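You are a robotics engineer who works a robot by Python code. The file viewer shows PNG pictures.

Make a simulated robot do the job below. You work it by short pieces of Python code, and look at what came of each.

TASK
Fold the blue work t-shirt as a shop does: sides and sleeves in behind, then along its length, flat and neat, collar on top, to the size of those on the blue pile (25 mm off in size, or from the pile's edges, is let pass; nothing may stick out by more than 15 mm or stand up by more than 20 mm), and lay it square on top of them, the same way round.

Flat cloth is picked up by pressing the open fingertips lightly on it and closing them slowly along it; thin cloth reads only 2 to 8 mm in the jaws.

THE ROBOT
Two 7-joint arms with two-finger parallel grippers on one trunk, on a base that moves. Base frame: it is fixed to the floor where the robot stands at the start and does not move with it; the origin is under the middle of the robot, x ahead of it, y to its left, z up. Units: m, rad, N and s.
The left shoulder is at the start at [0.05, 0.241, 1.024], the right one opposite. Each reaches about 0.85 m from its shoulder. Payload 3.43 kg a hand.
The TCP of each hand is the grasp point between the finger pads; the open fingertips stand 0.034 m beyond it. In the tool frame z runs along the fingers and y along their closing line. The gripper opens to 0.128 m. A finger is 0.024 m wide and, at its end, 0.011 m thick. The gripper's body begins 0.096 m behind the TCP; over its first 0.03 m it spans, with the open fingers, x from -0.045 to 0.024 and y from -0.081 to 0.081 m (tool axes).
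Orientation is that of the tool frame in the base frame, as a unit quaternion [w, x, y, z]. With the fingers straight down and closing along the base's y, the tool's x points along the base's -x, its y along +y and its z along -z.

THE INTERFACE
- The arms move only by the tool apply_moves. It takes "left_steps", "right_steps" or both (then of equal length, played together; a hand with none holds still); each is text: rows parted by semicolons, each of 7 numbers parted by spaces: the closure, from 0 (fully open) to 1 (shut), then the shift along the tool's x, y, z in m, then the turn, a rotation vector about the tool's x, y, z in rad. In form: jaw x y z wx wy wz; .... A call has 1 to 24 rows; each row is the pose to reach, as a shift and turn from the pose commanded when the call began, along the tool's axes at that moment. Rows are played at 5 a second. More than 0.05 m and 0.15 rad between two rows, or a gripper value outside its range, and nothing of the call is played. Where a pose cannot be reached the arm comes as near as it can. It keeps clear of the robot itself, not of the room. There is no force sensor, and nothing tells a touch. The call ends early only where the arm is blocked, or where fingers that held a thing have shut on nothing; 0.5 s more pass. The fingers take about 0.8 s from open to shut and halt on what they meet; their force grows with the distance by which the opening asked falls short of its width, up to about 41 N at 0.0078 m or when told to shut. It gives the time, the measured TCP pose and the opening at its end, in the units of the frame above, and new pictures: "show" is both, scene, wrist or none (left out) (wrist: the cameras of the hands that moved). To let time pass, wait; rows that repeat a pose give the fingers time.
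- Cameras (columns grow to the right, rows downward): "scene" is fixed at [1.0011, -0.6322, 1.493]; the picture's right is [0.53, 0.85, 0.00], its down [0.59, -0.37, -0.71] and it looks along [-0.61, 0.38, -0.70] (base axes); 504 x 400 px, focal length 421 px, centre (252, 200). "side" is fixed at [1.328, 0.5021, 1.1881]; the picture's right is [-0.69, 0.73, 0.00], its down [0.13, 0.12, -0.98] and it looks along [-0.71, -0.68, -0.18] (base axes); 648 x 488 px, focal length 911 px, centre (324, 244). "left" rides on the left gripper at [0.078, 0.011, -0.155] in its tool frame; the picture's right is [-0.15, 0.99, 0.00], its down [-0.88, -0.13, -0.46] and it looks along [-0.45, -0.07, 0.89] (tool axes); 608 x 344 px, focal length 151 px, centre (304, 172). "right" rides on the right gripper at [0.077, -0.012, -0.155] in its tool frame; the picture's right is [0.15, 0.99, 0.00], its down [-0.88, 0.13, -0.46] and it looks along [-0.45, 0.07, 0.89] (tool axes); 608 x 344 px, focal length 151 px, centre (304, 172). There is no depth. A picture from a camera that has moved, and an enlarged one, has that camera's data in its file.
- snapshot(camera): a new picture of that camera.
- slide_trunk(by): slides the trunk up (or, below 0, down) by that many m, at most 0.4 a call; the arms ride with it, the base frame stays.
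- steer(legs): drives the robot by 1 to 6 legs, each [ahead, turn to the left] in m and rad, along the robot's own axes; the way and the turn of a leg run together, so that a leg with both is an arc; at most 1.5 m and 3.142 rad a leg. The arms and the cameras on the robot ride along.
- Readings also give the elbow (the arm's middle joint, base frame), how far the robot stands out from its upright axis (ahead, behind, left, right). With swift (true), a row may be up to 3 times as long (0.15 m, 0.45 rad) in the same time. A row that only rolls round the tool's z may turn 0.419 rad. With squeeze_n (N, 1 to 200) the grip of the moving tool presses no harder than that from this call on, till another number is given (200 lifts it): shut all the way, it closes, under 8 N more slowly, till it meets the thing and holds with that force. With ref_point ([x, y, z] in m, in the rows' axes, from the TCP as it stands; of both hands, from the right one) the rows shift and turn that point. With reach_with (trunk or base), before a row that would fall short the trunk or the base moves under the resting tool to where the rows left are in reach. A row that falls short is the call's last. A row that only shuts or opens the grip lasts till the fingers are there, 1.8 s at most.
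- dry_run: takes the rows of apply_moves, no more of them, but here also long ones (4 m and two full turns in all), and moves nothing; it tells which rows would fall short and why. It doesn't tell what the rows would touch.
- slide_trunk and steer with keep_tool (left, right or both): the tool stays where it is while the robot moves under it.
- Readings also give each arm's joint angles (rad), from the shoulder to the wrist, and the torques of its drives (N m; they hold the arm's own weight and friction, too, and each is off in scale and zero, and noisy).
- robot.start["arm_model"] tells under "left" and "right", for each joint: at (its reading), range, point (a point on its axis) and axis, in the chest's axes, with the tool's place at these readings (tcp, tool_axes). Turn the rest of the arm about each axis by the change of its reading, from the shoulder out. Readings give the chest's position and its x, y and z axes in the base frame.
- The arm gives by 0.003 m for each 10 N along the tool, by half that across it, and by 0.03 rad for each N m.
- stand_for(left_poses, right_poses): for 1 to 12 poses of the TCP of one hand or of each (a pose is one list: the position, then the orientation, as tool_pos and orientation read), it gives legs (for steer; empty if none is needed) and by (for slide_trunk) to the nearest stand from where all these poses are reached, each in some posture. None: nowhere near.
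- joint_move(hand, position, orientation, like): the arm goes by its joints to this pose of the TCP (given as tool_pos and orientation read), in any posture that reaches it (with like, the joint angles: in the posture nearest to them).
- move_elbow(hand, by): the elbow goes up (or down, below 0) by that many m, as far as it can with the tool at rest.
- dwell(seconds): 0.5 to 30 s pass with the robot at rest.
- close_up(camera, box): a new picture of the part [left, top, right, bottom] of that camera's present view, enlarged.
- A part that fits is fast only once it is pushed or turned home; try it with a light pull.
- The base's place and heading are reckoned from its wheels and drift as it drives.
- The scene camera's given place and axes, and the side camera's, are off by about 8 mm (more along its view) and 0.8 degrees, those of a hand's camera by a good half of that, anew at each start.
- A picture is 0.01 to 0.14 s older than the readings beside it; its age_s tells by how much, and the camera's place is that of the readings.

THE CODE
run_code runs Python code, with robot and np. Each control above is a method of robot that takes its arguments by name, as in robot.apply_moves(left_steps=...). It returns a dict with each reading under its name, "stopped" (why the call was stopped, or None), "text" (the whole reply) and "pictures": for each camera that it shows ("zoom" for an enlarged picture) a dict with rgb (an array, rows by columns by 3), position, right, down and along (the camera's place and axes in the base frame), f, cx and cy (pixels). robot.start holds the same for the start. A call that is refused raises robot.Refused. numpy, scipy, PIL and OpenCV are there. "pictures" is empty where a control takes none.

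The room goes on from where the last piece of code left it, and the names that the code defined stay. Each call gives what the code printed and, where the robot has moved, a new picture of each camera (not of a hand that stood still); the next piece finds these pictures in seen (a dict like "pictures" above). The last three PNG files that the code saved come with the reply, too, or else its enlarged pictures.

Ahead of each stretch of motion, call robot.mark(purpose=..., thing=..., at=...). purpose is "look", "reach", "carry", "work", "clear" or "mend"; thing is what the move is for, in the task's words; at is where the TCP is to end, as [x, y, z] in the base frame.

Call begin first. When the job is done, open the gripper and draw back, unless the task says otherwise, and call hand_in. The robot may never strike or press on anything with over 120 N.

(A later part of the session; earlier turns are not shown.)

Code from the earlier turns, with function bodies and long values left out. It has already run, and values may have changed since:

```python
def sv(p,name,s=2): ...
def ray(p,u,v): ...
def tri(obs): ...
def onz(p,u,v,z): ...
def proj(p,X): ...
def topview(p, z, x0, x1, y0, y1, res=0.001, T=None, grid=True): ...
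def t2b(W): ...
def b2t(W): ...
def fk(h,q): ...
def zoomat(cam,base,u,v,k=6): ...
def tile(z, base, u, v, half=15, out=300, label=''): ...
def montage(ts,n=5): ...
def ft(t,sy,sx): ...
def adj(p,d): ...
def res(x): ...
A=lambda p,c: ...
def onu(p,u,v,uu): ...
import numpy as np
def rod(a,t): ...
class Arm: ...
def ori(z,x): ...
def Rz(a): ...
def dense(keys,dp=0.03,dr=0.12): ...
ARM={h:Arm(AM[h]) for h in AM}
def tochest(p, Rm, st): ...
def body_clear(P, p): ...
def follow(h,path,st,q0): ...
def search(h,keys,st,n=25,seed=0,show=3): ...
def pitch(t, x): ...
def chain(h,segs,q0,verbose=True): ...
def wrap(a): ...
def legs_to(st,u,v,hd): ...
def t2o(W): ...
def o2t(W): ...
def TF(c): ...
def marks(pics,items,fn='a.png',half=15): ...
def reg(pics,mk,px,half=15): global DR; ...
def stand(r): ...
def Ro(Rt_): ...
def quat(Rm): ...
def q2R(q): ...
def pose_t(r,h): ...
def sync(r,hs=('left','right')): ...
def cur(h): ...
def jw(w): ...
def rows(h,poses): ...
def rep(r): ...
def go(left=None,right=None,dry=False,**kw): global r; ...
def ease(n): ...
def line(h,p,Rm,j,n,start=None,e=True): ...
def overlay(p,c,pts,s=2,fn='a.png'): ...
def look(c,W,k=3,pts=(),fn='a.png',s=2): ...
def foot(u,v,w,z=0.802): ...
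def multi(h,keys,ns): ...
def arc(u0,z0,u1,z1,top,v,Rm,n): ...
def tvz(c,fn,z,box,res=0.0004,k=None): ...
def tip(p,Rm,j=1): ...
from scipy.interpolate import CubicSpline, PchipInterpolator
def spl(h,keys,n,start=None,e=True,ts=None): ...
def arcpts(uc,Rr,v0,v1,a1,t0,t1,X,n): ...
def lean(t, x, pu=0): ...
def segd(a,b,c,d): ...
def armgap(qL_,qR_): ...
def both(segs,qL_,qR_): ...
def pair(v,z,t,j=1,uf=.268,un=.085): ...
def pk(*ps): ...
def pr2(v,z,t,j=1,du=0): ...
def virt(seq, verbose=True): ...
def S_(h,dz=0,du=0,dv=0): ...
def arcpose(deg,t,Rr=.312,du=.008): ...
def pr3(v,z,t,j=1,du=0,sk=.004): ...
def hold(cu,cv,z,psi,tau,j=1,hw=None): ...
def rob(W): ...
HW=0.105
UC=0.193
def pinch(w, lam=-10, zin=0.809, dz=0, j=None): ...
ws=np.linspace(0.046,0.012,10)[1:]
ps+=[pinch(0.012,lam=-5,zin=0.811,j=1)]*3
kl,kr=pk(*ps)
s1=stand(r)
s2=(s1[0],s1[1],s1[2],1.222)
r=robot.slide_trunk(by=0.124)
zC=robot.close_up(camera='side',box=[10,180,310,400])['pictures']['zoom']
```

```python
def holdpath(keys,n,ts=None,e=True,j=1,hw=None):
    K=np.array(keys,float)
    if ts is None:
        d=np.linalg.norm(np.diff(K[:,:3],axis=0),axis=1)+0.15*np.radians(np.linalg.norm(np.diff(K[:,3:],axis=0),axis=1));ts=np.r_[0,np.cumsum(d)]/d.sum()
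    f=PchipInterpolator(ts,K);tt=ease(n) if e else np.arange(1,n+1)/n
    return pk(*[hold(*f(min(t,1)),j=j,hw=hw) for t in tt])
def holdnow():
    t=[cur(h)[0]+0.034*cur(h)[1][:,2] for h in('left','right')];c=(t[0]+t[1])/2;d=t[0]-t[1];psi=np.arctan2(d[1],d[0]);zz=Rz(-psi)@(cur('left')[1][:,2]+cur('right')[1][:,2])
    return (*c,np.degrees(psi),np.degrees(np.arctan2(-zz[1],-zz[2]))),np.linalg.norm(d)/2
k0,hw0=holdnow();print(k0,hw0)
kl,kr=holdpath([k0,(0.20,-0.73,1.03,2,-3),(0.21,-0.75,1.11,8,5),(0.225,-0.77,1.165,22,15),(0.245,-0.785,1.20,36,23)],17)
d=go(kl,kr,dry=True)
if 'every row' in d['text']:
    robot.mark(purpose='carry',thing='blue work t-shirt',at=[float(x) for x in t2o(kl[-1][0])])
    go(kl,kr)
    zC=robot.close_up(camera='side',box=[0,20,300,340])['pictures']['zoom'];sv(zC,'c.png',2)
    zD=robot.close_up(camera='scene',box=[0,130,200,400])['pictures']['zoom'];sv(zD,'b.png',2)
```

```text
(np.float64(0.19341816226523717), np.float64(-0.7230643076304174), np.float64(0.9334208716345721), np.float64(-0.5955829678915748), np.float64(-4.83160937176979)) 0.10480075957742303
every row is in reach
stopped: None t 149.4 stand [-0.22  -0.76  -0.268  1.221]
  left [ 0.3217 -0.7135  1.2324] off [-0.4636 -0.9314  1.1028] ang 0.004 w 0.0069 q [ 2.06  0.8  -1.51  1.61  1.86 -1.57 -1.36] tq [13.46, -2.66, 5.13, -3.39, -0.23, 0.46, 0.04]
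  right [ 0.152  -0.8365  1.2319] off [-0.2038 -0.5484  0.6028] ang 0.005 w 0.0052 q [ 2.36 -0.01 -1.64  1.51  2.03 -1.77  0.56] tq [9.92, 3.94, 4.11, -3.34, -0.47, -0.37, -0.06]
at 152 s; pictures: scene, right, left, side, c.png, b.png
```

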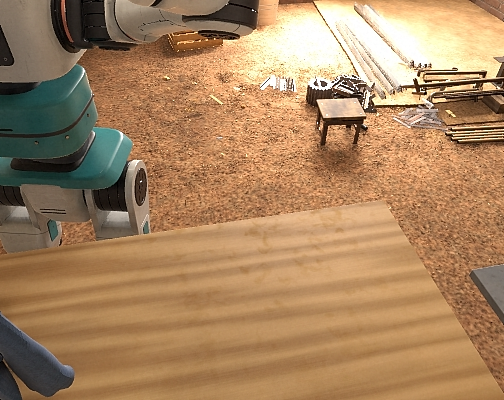

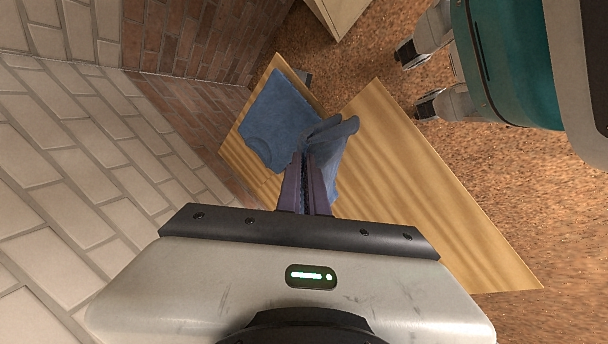

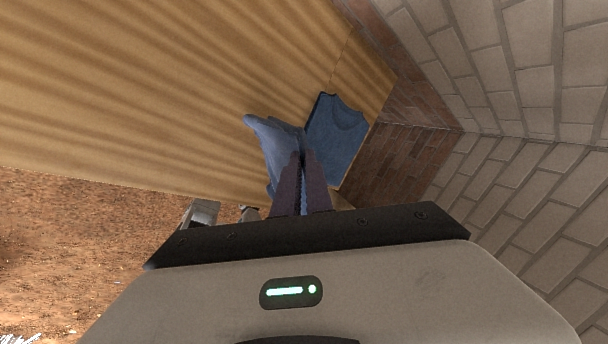

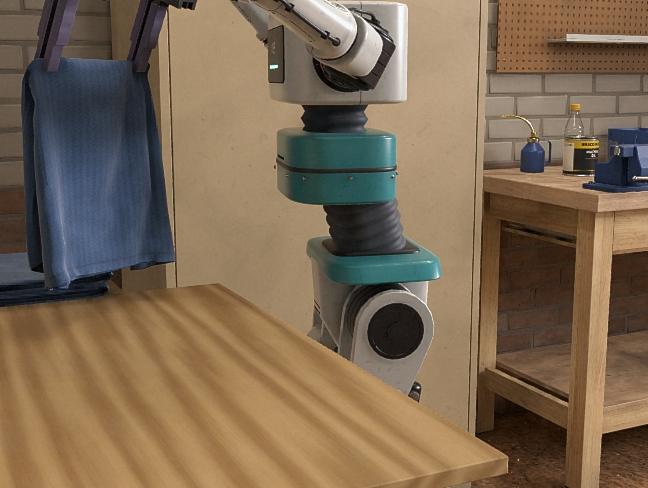

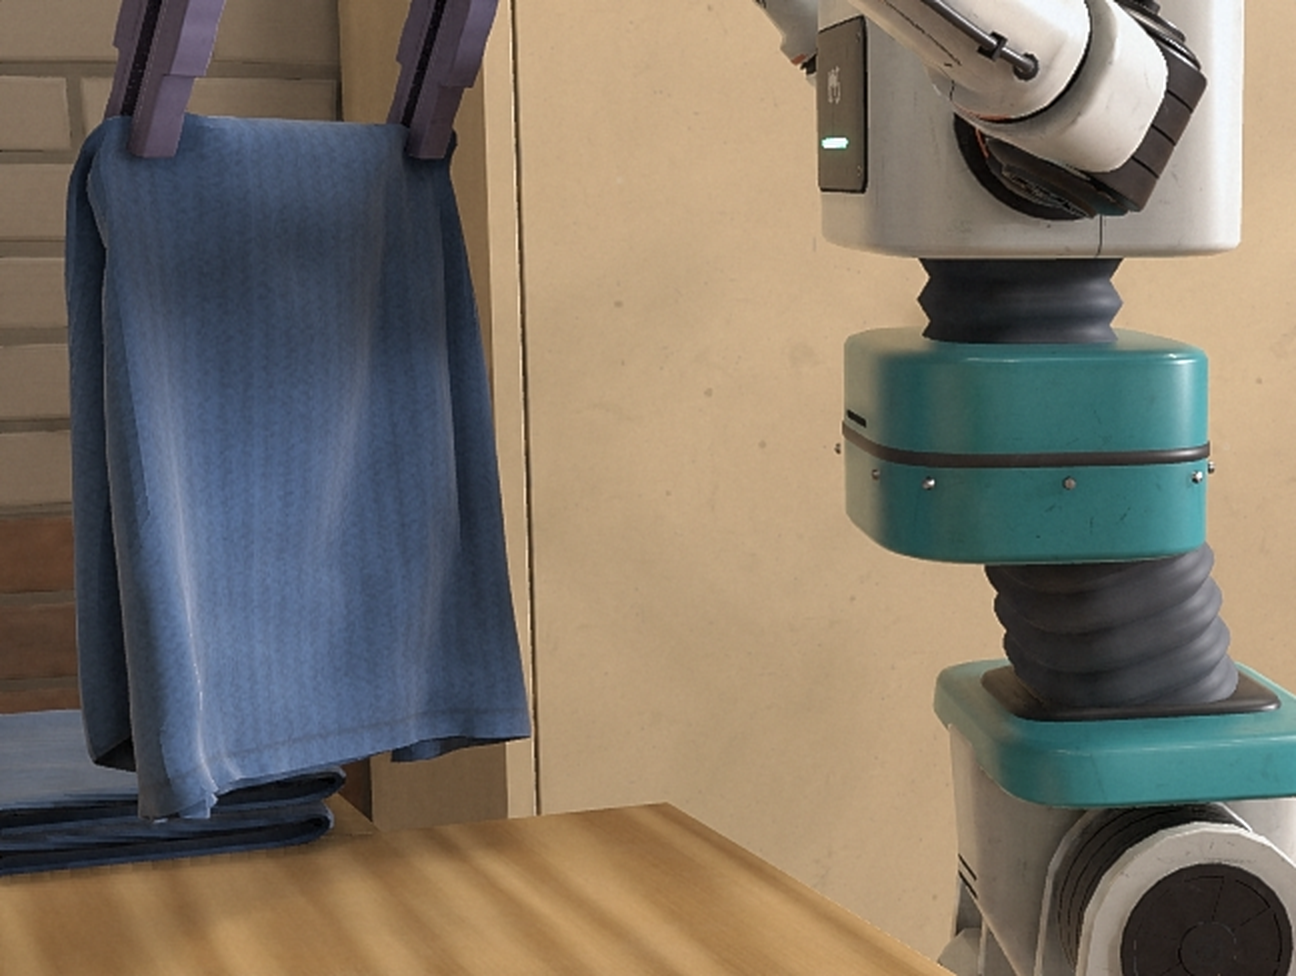

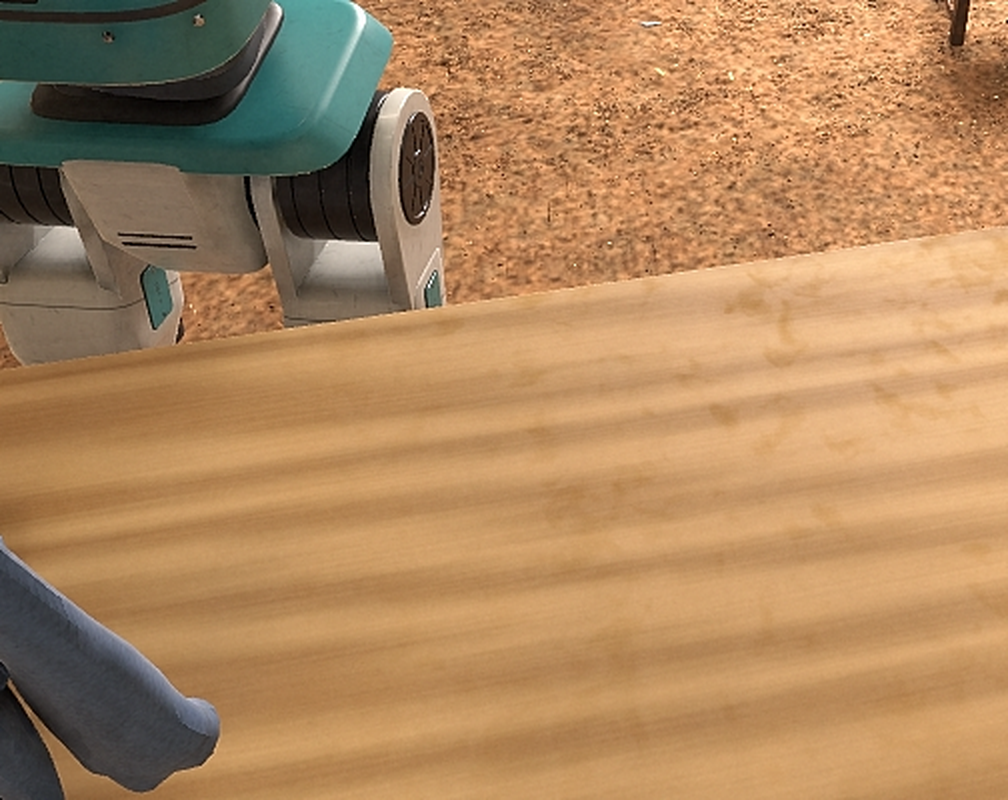

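```python
zA=robot.close_up(camera='left',box=[215,85,385,200])['pictures']['zoom'];sv(zA,'a.png',2)
zB=robot.close_up(camera='right',box=[225,85,395,200])['pictures']['zoom'];sv(zB,'b.png',2)
zC=robot.close_up(camera='side',box=[10,190,190,325])['pictures']['zoom'];sv(zC,'c.png',2)
```

```text
at 153 s; pictures: a.png, b.png, c.png
```

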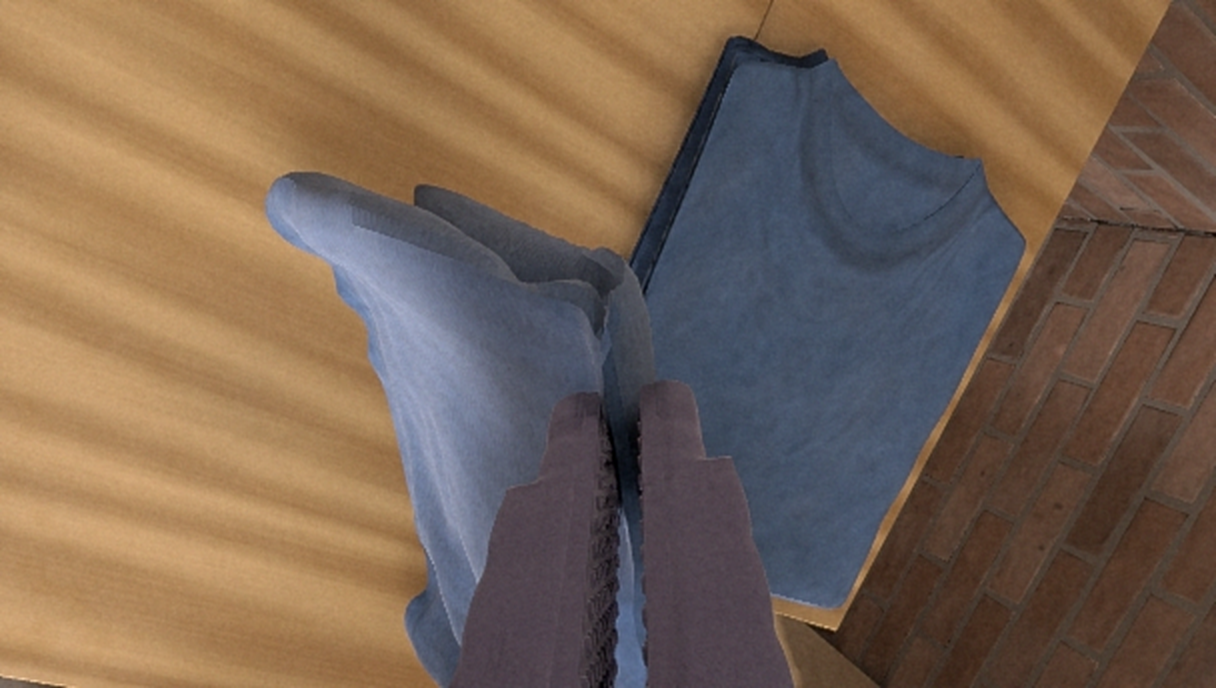

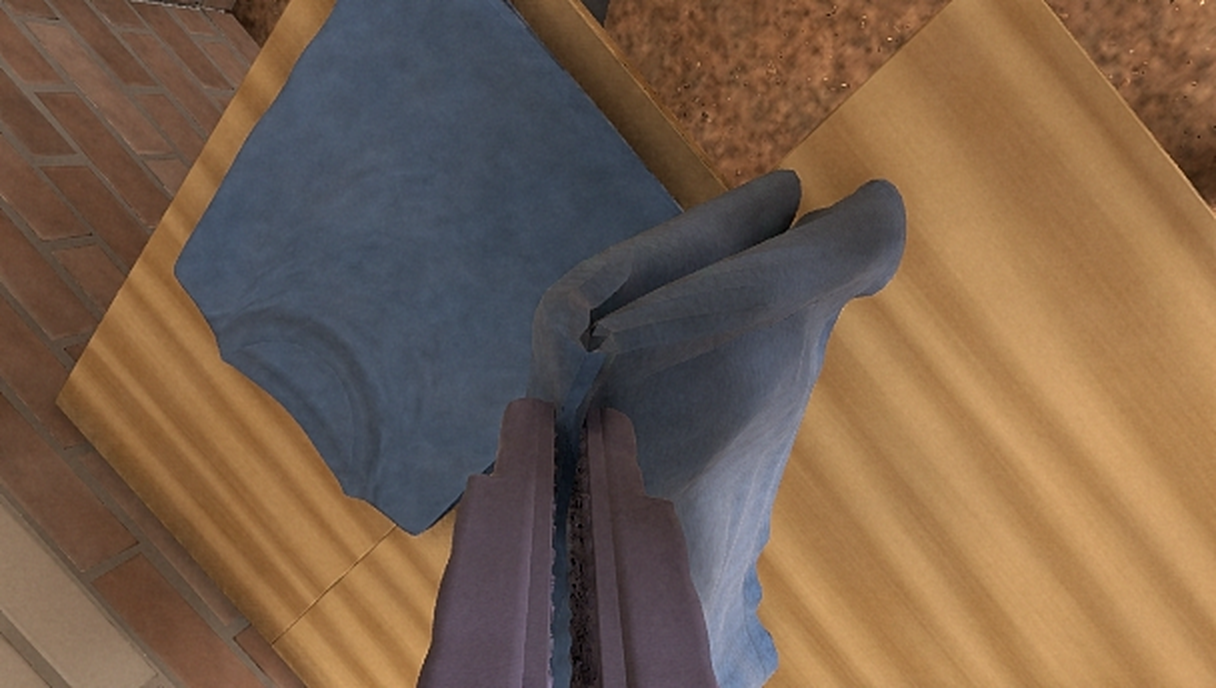

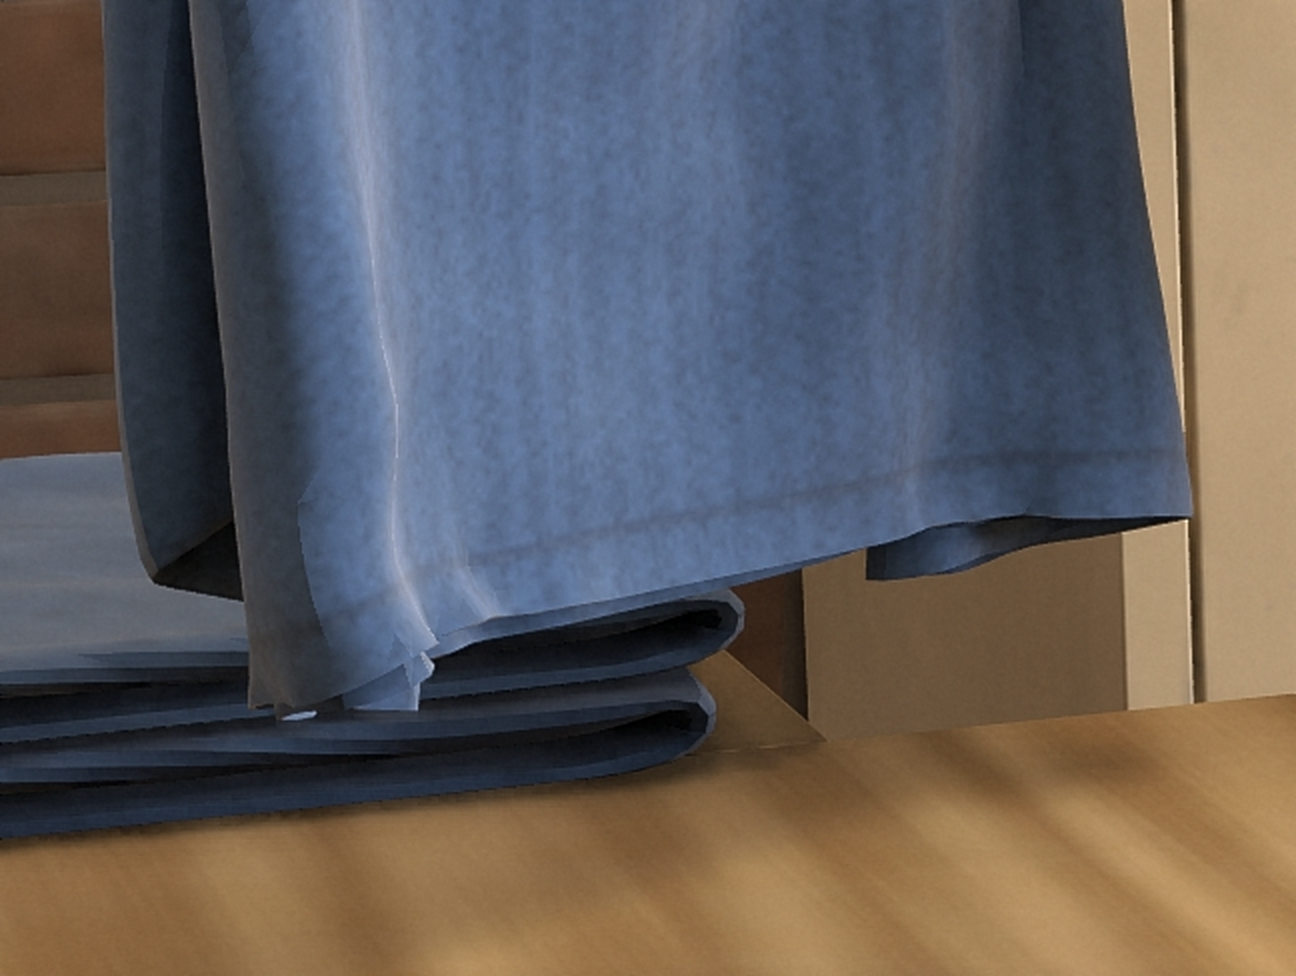

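```python
def tray(p,c,u,v):
    o,d=ray(A(p,c),u,v);T=o2t if c in('left','right') else b2t;ot=T(o);dt=T(o+d)-ot;return ot,dt/np.linalg.norm(dt)
def ttri(obs):
    M_=np.zeros((3,3));b_=np.zeros(3);rs=[tray(p,c,u/2,v/2) for p,c,u,v in obs]
    for o,d in rs: M=np.eye(3)-np.outer(d,d);M_+=M;b_+=M@o
    x=np.linalg.solve(M_,b_);return x.round(4),[round(float(np.linalg.norm(np.cross(x-o,d))),4) for o,d in rs]
def tonz(p,c,u,v,z):
    o,d=tray(p,c,u/2,v/2);return (o+d*(z-o[2])/d[2]).round(4)
for n,a,b in [('FL',(735,68),(416,535)),('cL',(833,60),(345,494)),('cR',(980,160),(221,357)),('FR',(1026,243),(176,272))]:
    print(n,ttri([(zA,'left',*a),(zB,'right',*b)]),tonz(zA,'left',*a,0.826),tonz(zB,'right',*b,0.826))
print('NR',tonz(zA,'left',845,606,0.833),'leafNR',tonz(zA,'left',833,630,0.7985),'leafFR',tonz(zB,'right',57,401,0.7985))
print('low shirt',tonz(zA,'left',733,38,0.806),tonz(zA,'left',824,49,0.808))
print('hemL',ttri([(zA,'left',272,200),(zC,'side',285,708),(zD,'scene',218,735)]))
print('hemR',ttri([(zB,'right',900,200),(zC,'side',1190,518)]))
print('colL',ttri([(zA,'left',420,188),(zC,'side',155,582)]))
for z in (0.86,0.88): print(z,'hemL',tonz(zA,'left',285,175,z),'hemR',tonz(zB,'right',880,181,z),'colL',tonz(zA,'left',420,186,z),'colR',tonz(zB,'right',790,171,z))
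c=np.array([0.245,-0.785,0]);n=Rz(np.radians(36))@[0,-1,0];e=Rz(np.radians(36))@[1,0,0]
for nm,p in [('hem mid',(650,598)),('flapR',(868,578)),('hemR',(1190,518)),('hemL',(252,705)),('shoulderL',(155,582))]:
    o,d=tray(zC,'side',p[0]/2,p[1]/2)
    print(nm,[((lambda W:np.round([(W-c)@e,W[2]],3))(o+d*((c+off*n-o)@n)/(d@n))).tolist() for off in(-0.06,-0.03,0,0.03)])
```

```text
FL (array([ 0.5177, -0.881 ,  0.8323]), [0.002, 0.002]) [ 0.5183 -0.882   0.826 ] [ 0.5248 -0.8829  0.826 ]
cL (array([ 0.5584, -0.9472,  0.819 ]), [0.0004, 0.0004]) [ 0.5555 -0.9428  0.826 ] [ 0.5526 -0.9462  0.826 ]
cR (array([ 0.5643, -1.0978,  0.8156]), [0.0008, 0.0008]) [ 0.5599 -1.0882  0.826 ] [ 0.5559 -1.0939  0.826 ]
FR (array([ 0.5296, -1.1604,  0.8306]), [0.0007, 0.0007]) [ 0.5315 -1.1658  0.826 ] [ 0.5328 -1.1623  0.826 ]
NR [ 0.2149 -1.1686  0.833 ] leafNR [ 0.1816 -1.2035  0.7985] leafFR [ 0.7728 -1.2105  0.7985]
low shirt [ 0.5384 -0.8815  0.806 ] [ 0.5643 -0.9433  0.808 ]
hemL (array([ 0.3398, -0.6591,  0.8768]), [0.0067, 0.0106, 0.0047])
hemR (array([ 0.103 , -0.8361,  0.861 ]), [0.0003, 0.0003])
colL (array([ 0.3675, -0.7203,  0.8922]), [0.001, 0.001])
0.86 hemL [ 0.3464 -0.6632  0.86  ] hemR [ 0.105  -0.8503  0.86  ] colL [ 0.3705 -0.7261  0.86  ] colR [ 0.1352 -0.8861  0.86  ]
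0.88 hemL [ 0.3467 -0.662   0.88  ] hemR [ 0.1031 -0.85    0.88  ] colL [ 0.3698 -0.7224  0.88  ] colR [ 0.1322 -0.8843  0.88  ]
hem mid [[0.07, 0.884], [0.037, 0.874], [0.004, 0.865], [-0.029, 0.856]]
flapR [[-0.002, 0.875], [-0.038, 0.865], [-0.073, 0.855], [-0.108, 0.845]]
hemR [[-0.122, 0.867], [-0.161, 0.857], [-0.2, 0.847], [-0.239, 0.837]]
hemL [[0.188, 0.885], [0.159, 0.875], [0.129, 0.866], [0.1, 0.856]]
shoulderL [[0.212, 0.915], [0.183, 0.906], [0.155, 0.898], [0.126, 0.889]]
at 153 s; pictures: none, as the robot has not moved
```

```python
k0=(0.245,-0.785,1.20,36,23)
for tl,ue in ((62,0.585),(66,0.585),(70,0.585),(70,0.595),(75,0.60)):
    kl,kr=holdpath([k0,(0.31,-0.85,1.21,65,36),(0.42,-0.95,1.21,88,48),(0.53,-1.012,1.202,91.5,tl-7),(ue,-1.019,1.18,91.5,tl),(ue,-1.019,1.155,91.5,tl)],22)
    print(tl,ue,end=' ');d=go(kl,kr,dry=True)
```

```text
62 0.585 every row is in reach
66 0.585 every row is in reach
70 0.585 every row is in reach
70 0.595 every row is in reach
75 0.6 every row is in reach
at 153 s; pictures: scene, side
```

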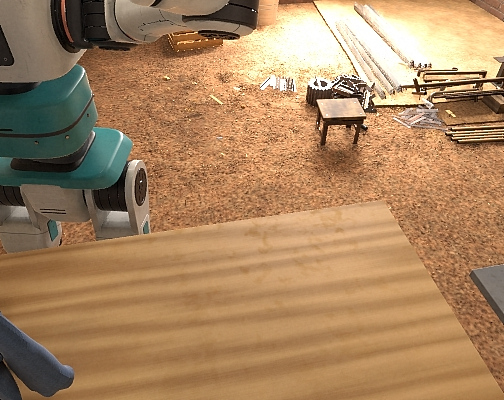

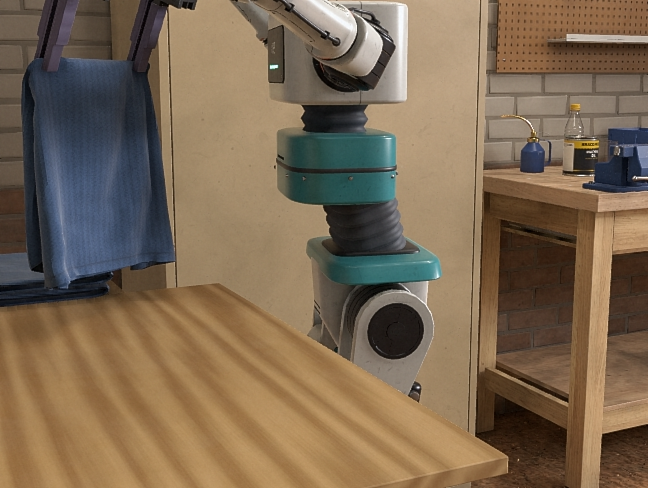

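```python
kl,kr=holdpath([k0,(0.31,-0.85,1.21,65,36),(0.42,-0.95,1.21,88,48),(0.535,-1.012,1.202,91.5,57),(0.585,-1.019,1.178,91.5,62)],22)
robot.mark(purpose='carry',thing='blue work t-shirt',at=[float(x) for x in t2o(kl[-1][0])])
go(kl,kr,show='wrist');print(r['stands out'],o2t(r['right_elbow']))
def zbox(c,pts,pad=8):
    b=seen[c] if False else r['pictures'][c]
    uv=proj(A(b,c),t2o(np.array(pts)));lo=np.clip(uv.min(0)-pad,0,[600,336]);hi=np.clip(uv.max(0)+pad,8,[608,344])
    return robot.close_up(camera=c,box=[float(lo[0]),float(lo[1]),float(hi[0]),float(hi[1])])['pictures']['zoom']
PP=[(0.45,-0.85,0.8),(0.45,-1.19,0.8),(0.66,-0.85,0.86),(0.66,-1.19,0.86)]
zA=zbox('left',PP);zB=zbox('right',PP);sv(zA,'a.png',2);sv(zB,'b.png',2)
```

```text
stopped: None t 158.0 stand [-0.22  -0.76  -0.268  1.221]
  left [ 0.552  -0.9157  1.1939] off [-0.2205 -0.8595 -0.062 ] ang 0.008 w 0.0064 q [ 1.81 -0.16 -1.86  0.56  0.98 -1.09 -0.33] tq [19.54, 1.37, 1.88, -3.69, -0.96, 0.25, 0.06]
  right [ 0.5578 -1.1248  1.1932] off [ 0.1035 -0.0237 -0.762 ] ang 0.004 w 0.005 q [ 1.7   0.16 -1.53  0.43  1.6  -0.63 -1.6 ] tq [19.95, 0.49, 2.8, 0.21, -0.17, 1.37, -0.07]
[0.88, 0.28, 0.3, 0.32] [ 0.0523 -1.1135  1.262 ]
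at 159 s; pictures: scene, right, left, side, a.png, b.png
```

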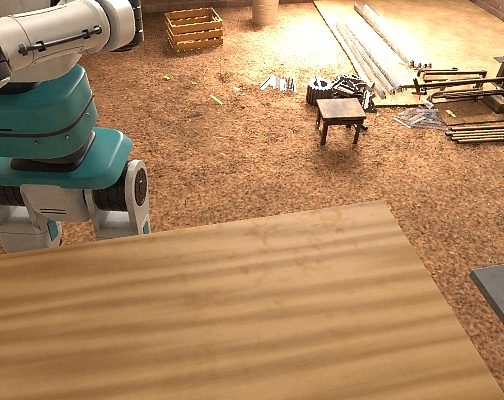

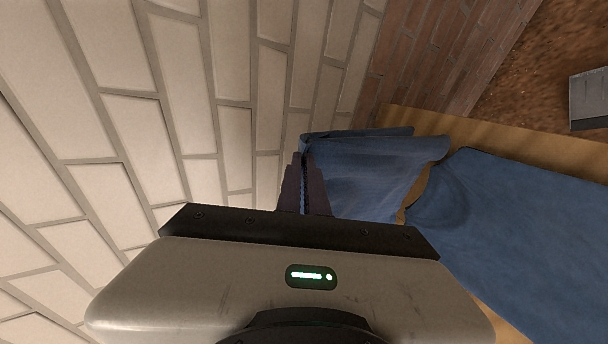

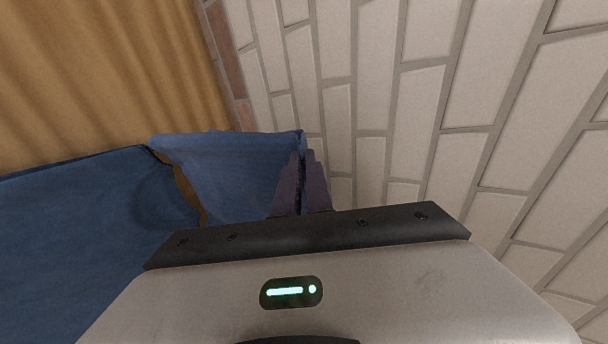

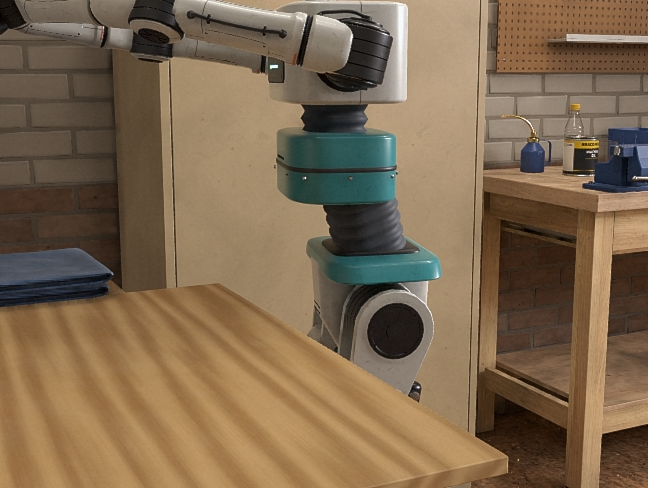

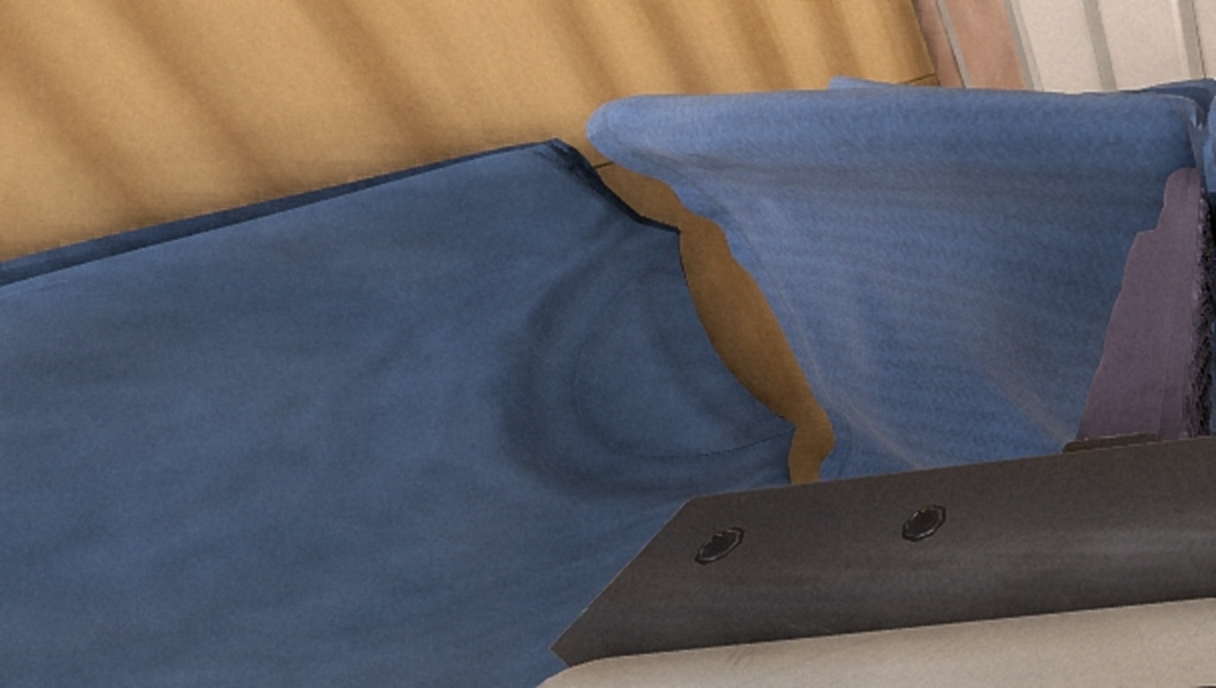

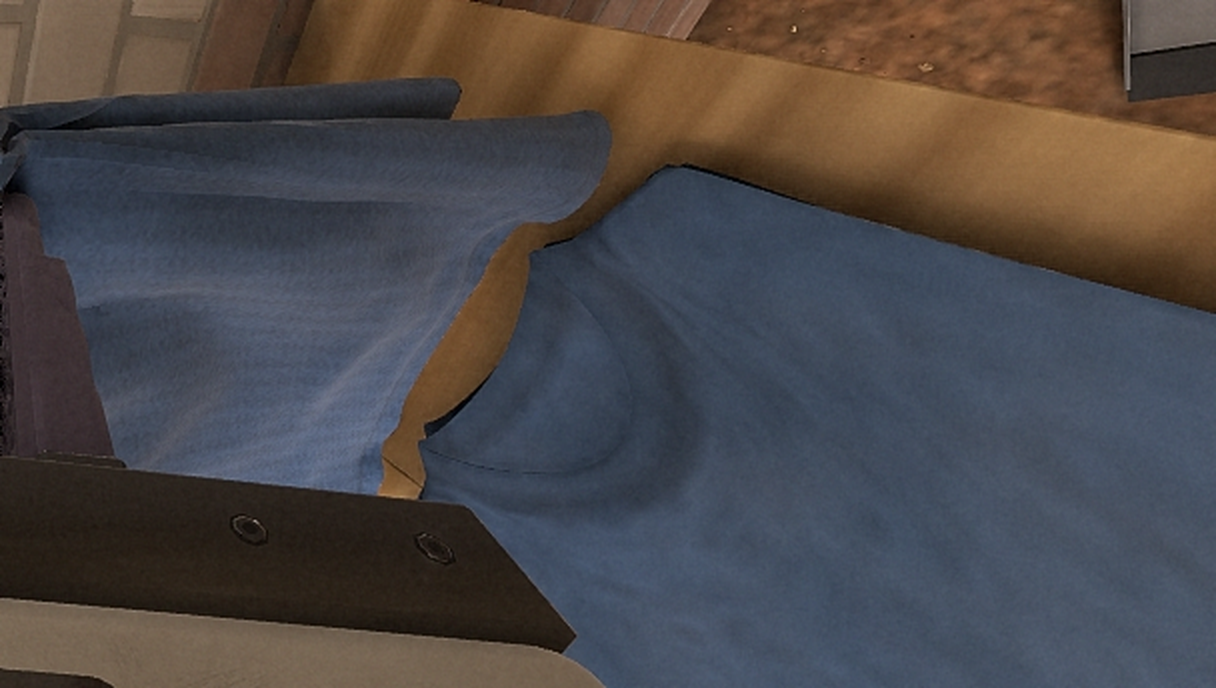

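```python
print('pile cL',ttri([(zA,'left',680,232),(zB,'right',424,437)]),'cR',ttri([(zA,'left',795,427),(zB,'right',531,253)]))
print('FL',tonz(zA,'left',535,146,0.829),'lowFL',tonz(zA,'left',556,139,0.808),'FR',tonz(zB,'right',668,168,0.829))
# hem edge curves in both views, compared at several heights
cl=[(586,127),(600,152),(625,168),(665,183),(685,207),(718,226),(732,257),(770,305),(800,365),(826,412),(835,440),(820,470)]
cr=[(612,140),(603,175),(580,207),(560,221),(522,226),(495,252),(470,300),(440,340),(412,388),(398,425),(382,455),(382,480)]
for z in (0.83,0.84,0.85):
    print(z,'L',[tuple(tonz(zA,'left',*p,z)[:2].round(3).tolist()) for p in cl]);print(z,'R',[tuple(tonz(zB,'right',*p,z)[:2].round(3).tolist()) for p in cr])
print('edges hem',tonz(zA,'left',640,96,0.845),tonz(zB,'right',590,111,0.845),'collar half',tonz(zA,'left',838,77,0.87),tonz(zB,'right',452,80,0.87))
print('bump',ttri([(zA,'left',718,226),(zB,'right',398,425)]),ttri([(zA,'left',685,207),(zB,'right',382,455)]),ttri([(zA,'left',835,440),(zB,'right',522,226)]))
```

```text
pile cL (array([ 0.5602, -0.9442,  0.8125]), [0.0021, 0.0021]) cR (array([ 0.5602, -1.0904,  0.8231]), [0.001, 0.001])
FL [ 0.5228 -0.8785  0.829 ] lowFL [ 0.5365 -0.8791  0.808 ] FR [ 0.5274 -1.1554  0.829 ]
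0.83 L [(0.544, -0.875), (0.544, -0.888), (0.55, -0.899), (0.562, -0.913), (0.565, -0.928), (0.575, -0.945), (0.574, -0.965), (0.58, -1.003), (0.579, -1.05), (0.58, -1.09), (0.576, -1.113), (0.559, -1.126)]
0.83 R [(0.553, -1.161), (0.548, -1.143), (0.549, -1.125), (0.554, -1.114), (0.568, -1.104), (0.573, -1.085), (0.571, -1.052), (0.574, -1.019), (0.574, -0.98), (0.57, -0.95), (0.569, -0.923), (0.56, -0.906)]
0.84 L [(0.541, -0.874), (0.541, -0.888), (0.547, -0.898), (0.559, -0.911), (0.562, -0.926), (0.572, -0.943), (0.571, -0.962), (0.576, -0.999), (0.575, -1.045), (0.576, -1.085), (0.573, -1.107), (0.556, -1.12)]
0.84 R [(0.55, -1.162), (0.546, -1.145), (0.546, -1.127), (0.551, -1.116), (0.565, -1.107), (0.57, -1.087), (0.568, -1.055), (0.571, -1.024), (0.571, -0.985), (0.566, -0.956), (0.565, -0.93), (0.557, -0.913)]
0.85 L [(0.539, -0.874), (0.538, -0.886), (0.544, -0.897), (0.556, -0.91), (0.559, -0.925), (0.568, -0.94), (0.567, -0.96), (0.573, -0.996), (0.572, -1.04), (0.572, -1.079), (0.569, -1.101), (0.553, -1.114)]
0.85 R [(0.547, -1.163), (0.543, -1.146), (0.544, -1.128), (0.548, -1.118), (0.562, -1.109), (0.566, -1.09), (0.565, -1.059), (0.567, -1.028), (0.567, -0.99), (0.563, -0.962), (0.562, -0.936), (0.554, -0.92)]
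edges hem [ 0.5668 -0.8654  0.845 ] [ 0.5638 -1.1726  0.845 ] collar half [ 0.6572 -0.8768  0.87  ] [ 0.6212 -1.1722  0.87  ]
bump (array([ 0.5747, -0.9462,  0.8235]), [0.0027, 0.0027]) (array([ 0.5649, -0.9273,  0.836 ]), [0.0016, 0.0016]) (array([ 0.5685, -1.1063,  0.8406]), [0.0038, 0.0038])
at 159 s; pictures: none, as the robot has not moved
```

```python
k0=(0.585,-1.019,1.178,91.5,62)
kl,kr=holdpath([k0,(0.577,-1.019,1.163,91.5,62),(0.545,-1.0195,1.156,91.5,59),(0.50,-1.020,1.147,91.5,55),(0.46,-1.021,1.128,91.5,53),(0.42,-1.022,1.096,91.5,54)],14)
d=go(kl,kr,dry=True)
if 'every row' in d['text']:
    robot.mark(purpose='carry',thing='blue work t-shirt, onto the pile',at=[float(x) for x in t2o(kl[-1][0])])
    go(kl,kr,show='wrist');print(r['stands out'],o2t(r['right_elbow']))
    PP=[(0.40,-0.85,0.8),(0.40,-1.19,0.8),(0.62,-0.85,0.86),(0.62,-1.19,0.86),(0.42,-0.9,1.1),(0.42,-1.14,1.1)]
    zA=zbox('left',PP);zB=zbox('right',PP);sv(zA,'a.png',2);sv(zB,'b.png',2)
```

```text
every row is in reach
stopped: None t 162.4 stand [-0.22  -0.76  -0.268  1.221]
  left [ 0.3897 -0.9186  1.1162] off [-0.1042 -0.8456  0.2153] ang 0.007 w 0.0064 q [ 1.9   0.02 -1.88  1.4   1.   -1.45  0.18] tq [15.55, 0.71, 4.44, -4.21, -0.83, -0.42, -0.05]
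  right [ 0.3952 -1.1277  1.1152] off [-0.0027  0.0125 -0.7847] ang 0.004 w 0.005 q [ 1.81  0.77 -1.81  1.57  1.13 -0.71 -0.78] tq [16.14, -1.63, 7.17, -1.25, -0.5, 0.57, -0.08]
[0.73, 0.28, 0.3, 0.51] [-0.0669 -1.2615  1.272 ]
at 163 s; pictures: scene, right, left, side, a.png, b.png
```

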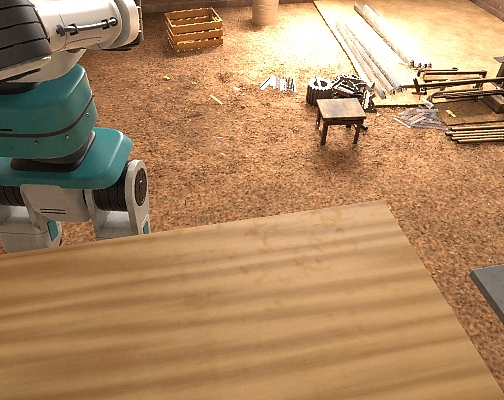

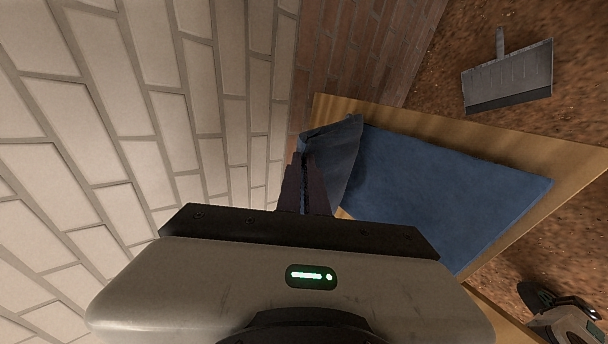

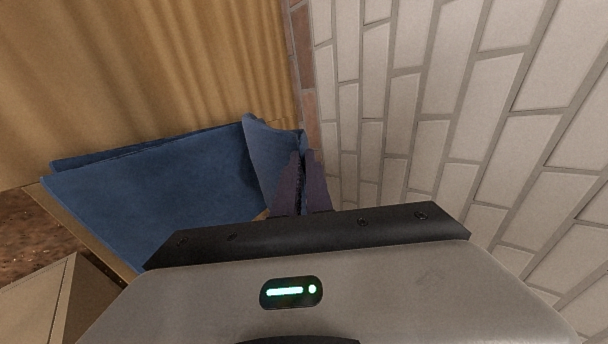

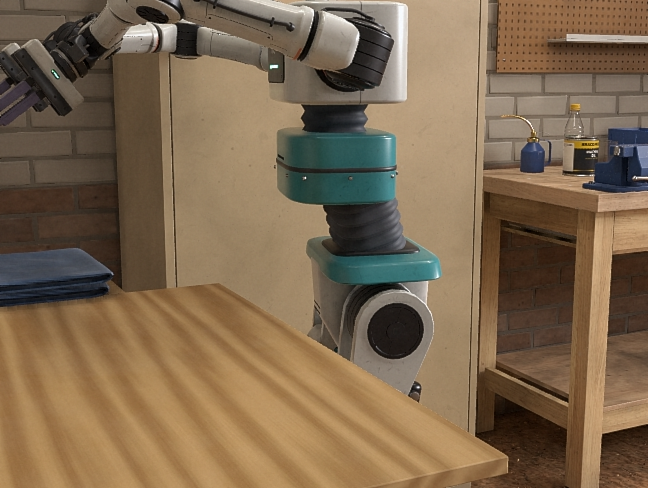

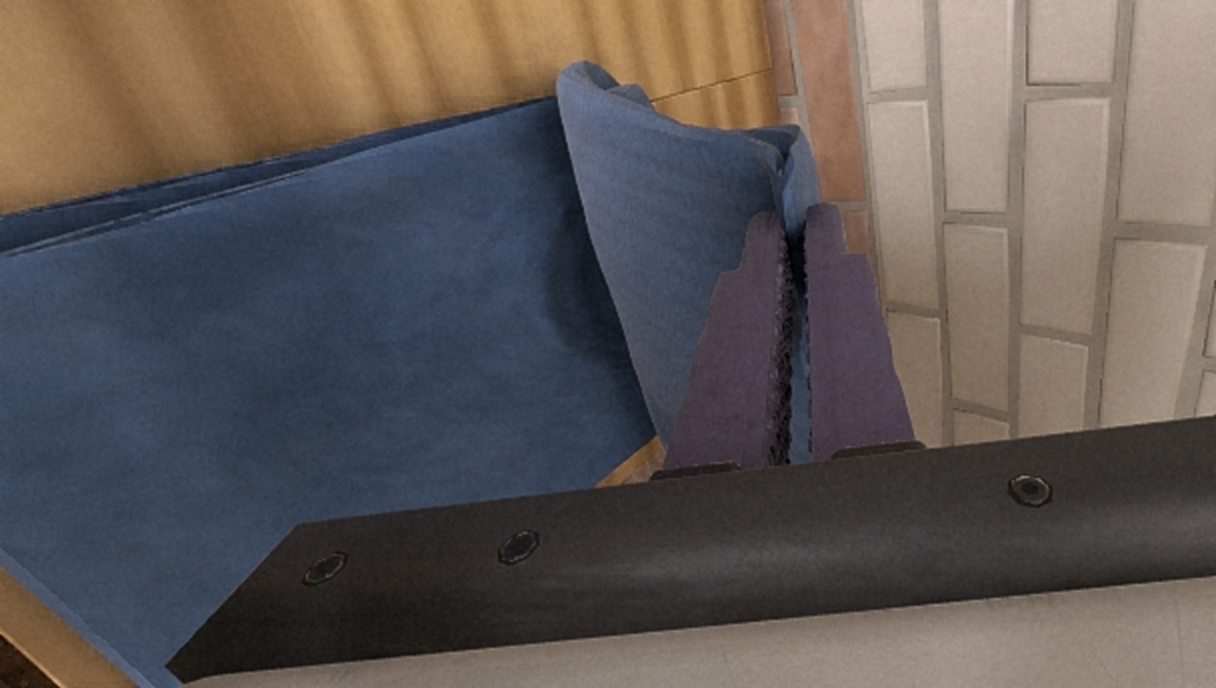

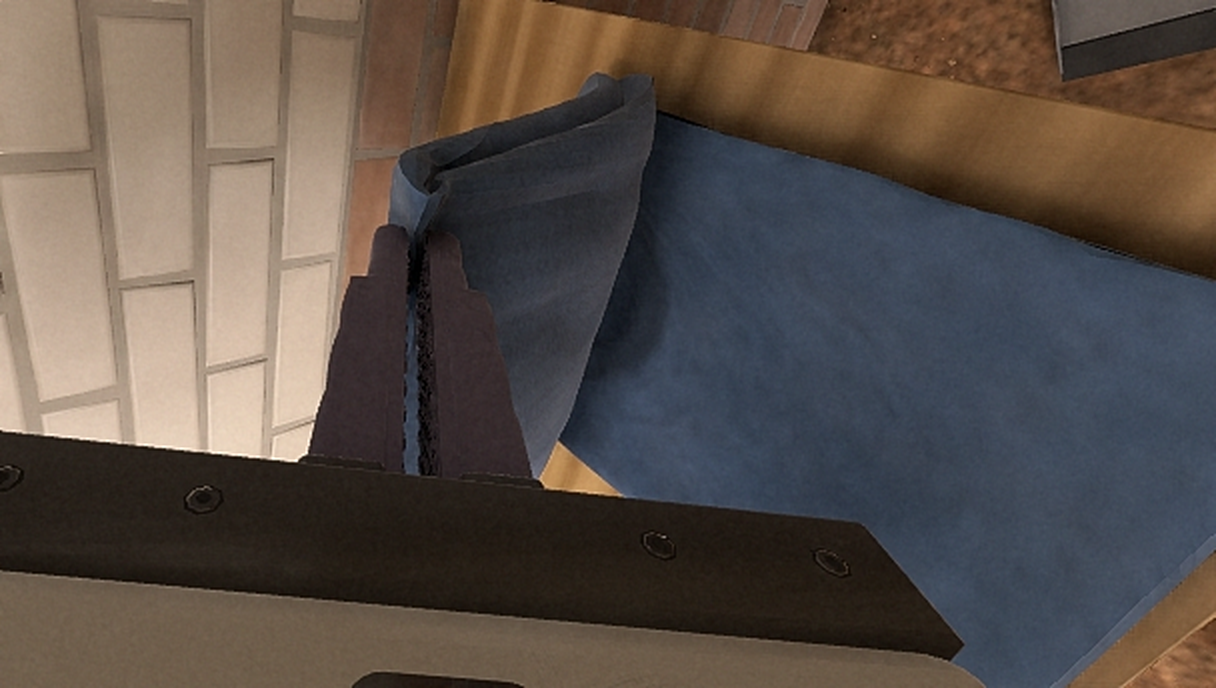

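```python
for z in (0.835,0.85,0.87):
    print(z,'L',[tonz(zA,'left',*p,z)[:2].tolist() for p in [(557,85),(580,62),(600,66),(637,85),(651,100)]],'\n   R',[tonz(zB,'right',*p,z)[:2].tolist() for p in [(655,80),(640,73),(598,73),(580,92)]])
print('pile edge',tonz(zA,'left',555,97,0.81),tonz(zA,'left',550,106,0.83),tonz(zB,'right',660,114,0.83))
zA2=zbox('left',[(0.47,-0.84,0.83),(0.6,-0.84,0.83),(0.47,-0.93,0.83),(0.42,-0.9,1.1)],pad=4);zB2=zbox('right',[(0.47,-1.2,0.83),(0.6,-1.2,0.83),(0.47,-1.11,0.83),(0.42,-1.14,1.1)],pad=4)
sv(zA2,'a.png',2);sv(zB2,'b.png',2)
```

```text
0.835 L [[0.5086, -0.8686], [0.5308, -0.8574], [0.5458, -0.8622], [0.5735, -0.8797], [0.5832, -0.8924]] 
   R [[0.5189, -1.1783], [0.5317, -1.1802], [0.5657, -1.1734], [0.5769, -1.1577]]
0.85 L [[0.4992, -0.8678], [0.5205, -0.857], [0.5349, -0.8616], [0.5616, -0.8785], [0.5709, -0.8907]] 
   R [[0.5092, -1.1796], [0.5216, -1.1814], [0.5542, -1.1749], [0.565, -1.1598]]
0.87 L [[0.4867, -0.8667], [0.5068, -0.8565], [0.5205, -0.8609], [0.5457, -0.8768], [0.5544, -0.8883]] 
   R [[0.4964, -1.1813], [0.5081, -1.183], [0.5389, -1.1769], [0.5491, -1.1626]]
pile edge [ 0.5198 -0.8774  0.81  ] [ 0.5019 -0.8808  0.83  ] [ 0.5101 -1.1583  0.83  ]
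at 163 s; pictures: a.png, b.png
```

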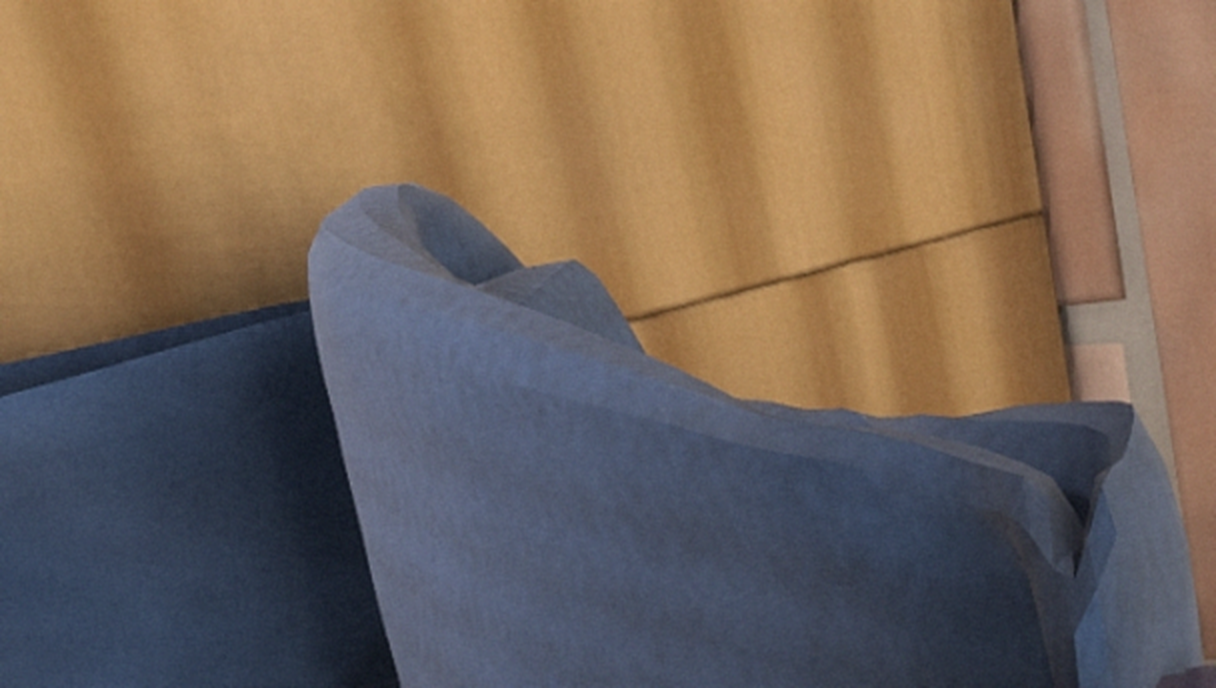

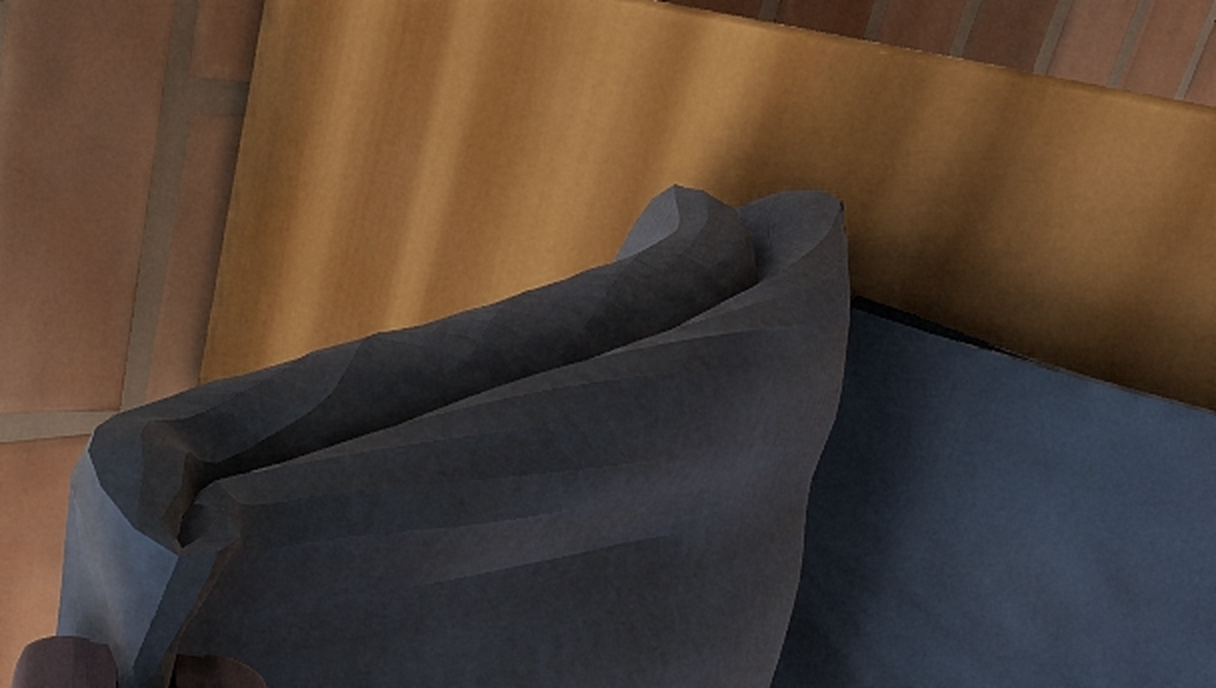

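```python
s2=stand(r);hd=s2[2];k0=(0.42,-1.022,1.096,91.5,54)
KL=[(0.365,-1.023,1.05,91.5,57),(0.305,-1.025,0.99,91.5,62),(0.25,-1.026,0.93,91.5,68),(0.212,-1.0265,0.885,91.5,72),(0.19,-1.0265,0.857,91.5,72),(0.15,-1.027,0.857,91.5,72),(0.14,-1.027,0.95,91.5,50)]
for bk in (0.11,0.125,0.14,0.155):
    s3=(s2[0]-bk*np.cos(hd),s2[1]-bk*np.sin(hd),hd,s2[3])
    print(bk,virt([(s3,*hold(*k)) for k in [k0]+KL],verbose=False)[:400])
    q=np.array(r['right_joint angles']);Rb=Rz(hd);els=[]
    for k in [k0]+KL:
        p=hold(*k)[1];f=ARM['right'].fk(q);c0=(Rb@f[0]+[s3[0],s3[1],s3[3]],Rb@f[1])
        w,mg,cl,qq=follow('right',dense([c0,p[:2]],0.03,0.15),s3,q);q=qq[-1];els.append((Rb@ARM['right'].fk(q)[2][3]+[s3[0],s3[1],s3[3]]).round(2).tolist())
    print('   ',els)
zA2=zbox('left',[(0.39,-0.93,1.13),(0.45,-0.88,1.07),(0.39,-0.88,1.09),(0.44,-0.93,1.12)],pad=3);zB2=zbox('right',[(0.39,-1.11,1.13),(0.45,-1.17,1.07),(0.39,-1.16,1.09),(0.44,-1.11,1.12)],pad=3)
sv(zA2,'a.png',2);sv(zB2,'b.png',2)
```

```text
0.11 every row is in reach
    [[-0.09, -1.16, 1.24], [-0.15, -1.22, 1.22], [-0.2, -1.25, 1.17], [-0.26, -1.25, 1.11], [-0.31, -1.24, 1.06], [-0.33, -1.23, 1.05], [-0.36, -1.24, 1.05], [-0.32, -1.28, 1.17]]
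0.125 every row is in reach
    [[-0.1, -1.14, 1.24], [-0.15, -1.2, 1.22], [-0.21, -1.24, 1.17], [-0.27, -1.25, 1.1], [-0.31, -1.23, 1.05], [-0.34, -1.22, 1.04], [-0.37, -1.23, 1.04], [-0.33, -1.28, 1.17]]
0.14 left hand would fall short: row 1 (row 1: the arm would meet the robot's body; short by 0.006 m and 0.0 rad; another posture of the arm reaches the last pose; with reach_with the robot looks for a place from which the rows are in reach)
    [[-0.09, -1.11, 1.24], [-0.15, -1.19, 1.22], [-0.21, -1.23, 1.17], [-0.27, -1.24, 1.1], [-0.32, -1.22, 1.05], [-0.34, -1.21, 1.03], [-0.38, -1.22, 1.03], [-0.33, -1.27, 1.16]]
0.155 left hand would fall short: row 1 (row 1: the arm would meet the robot's body; short by 0.021 m and 0.0 rad; another posture of the arm reaches the last pose; with reach_with the robot looks for a place from which the rows are in reach)
right hand would fall short: row 1 (row 1: the arm is stretched; short by 0.004 m and 0.0 rad; another posture of the arm reaches the last pose; with reach_with th
    [[-0.09, -1.05, 1.24], [-0.16, -1.17, 1.21], [-0.22, -1.22, 1.17], [-0.28, -1.23, 1.1], [-0.32, -1.21, 1.04], [-0.35, -1.2, 1.02], [-0.38, -1.21, 1.03], [-0.33, -1.27, 1.16]]
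at 163 s; pictures: scene, side, a.png, b.png
```

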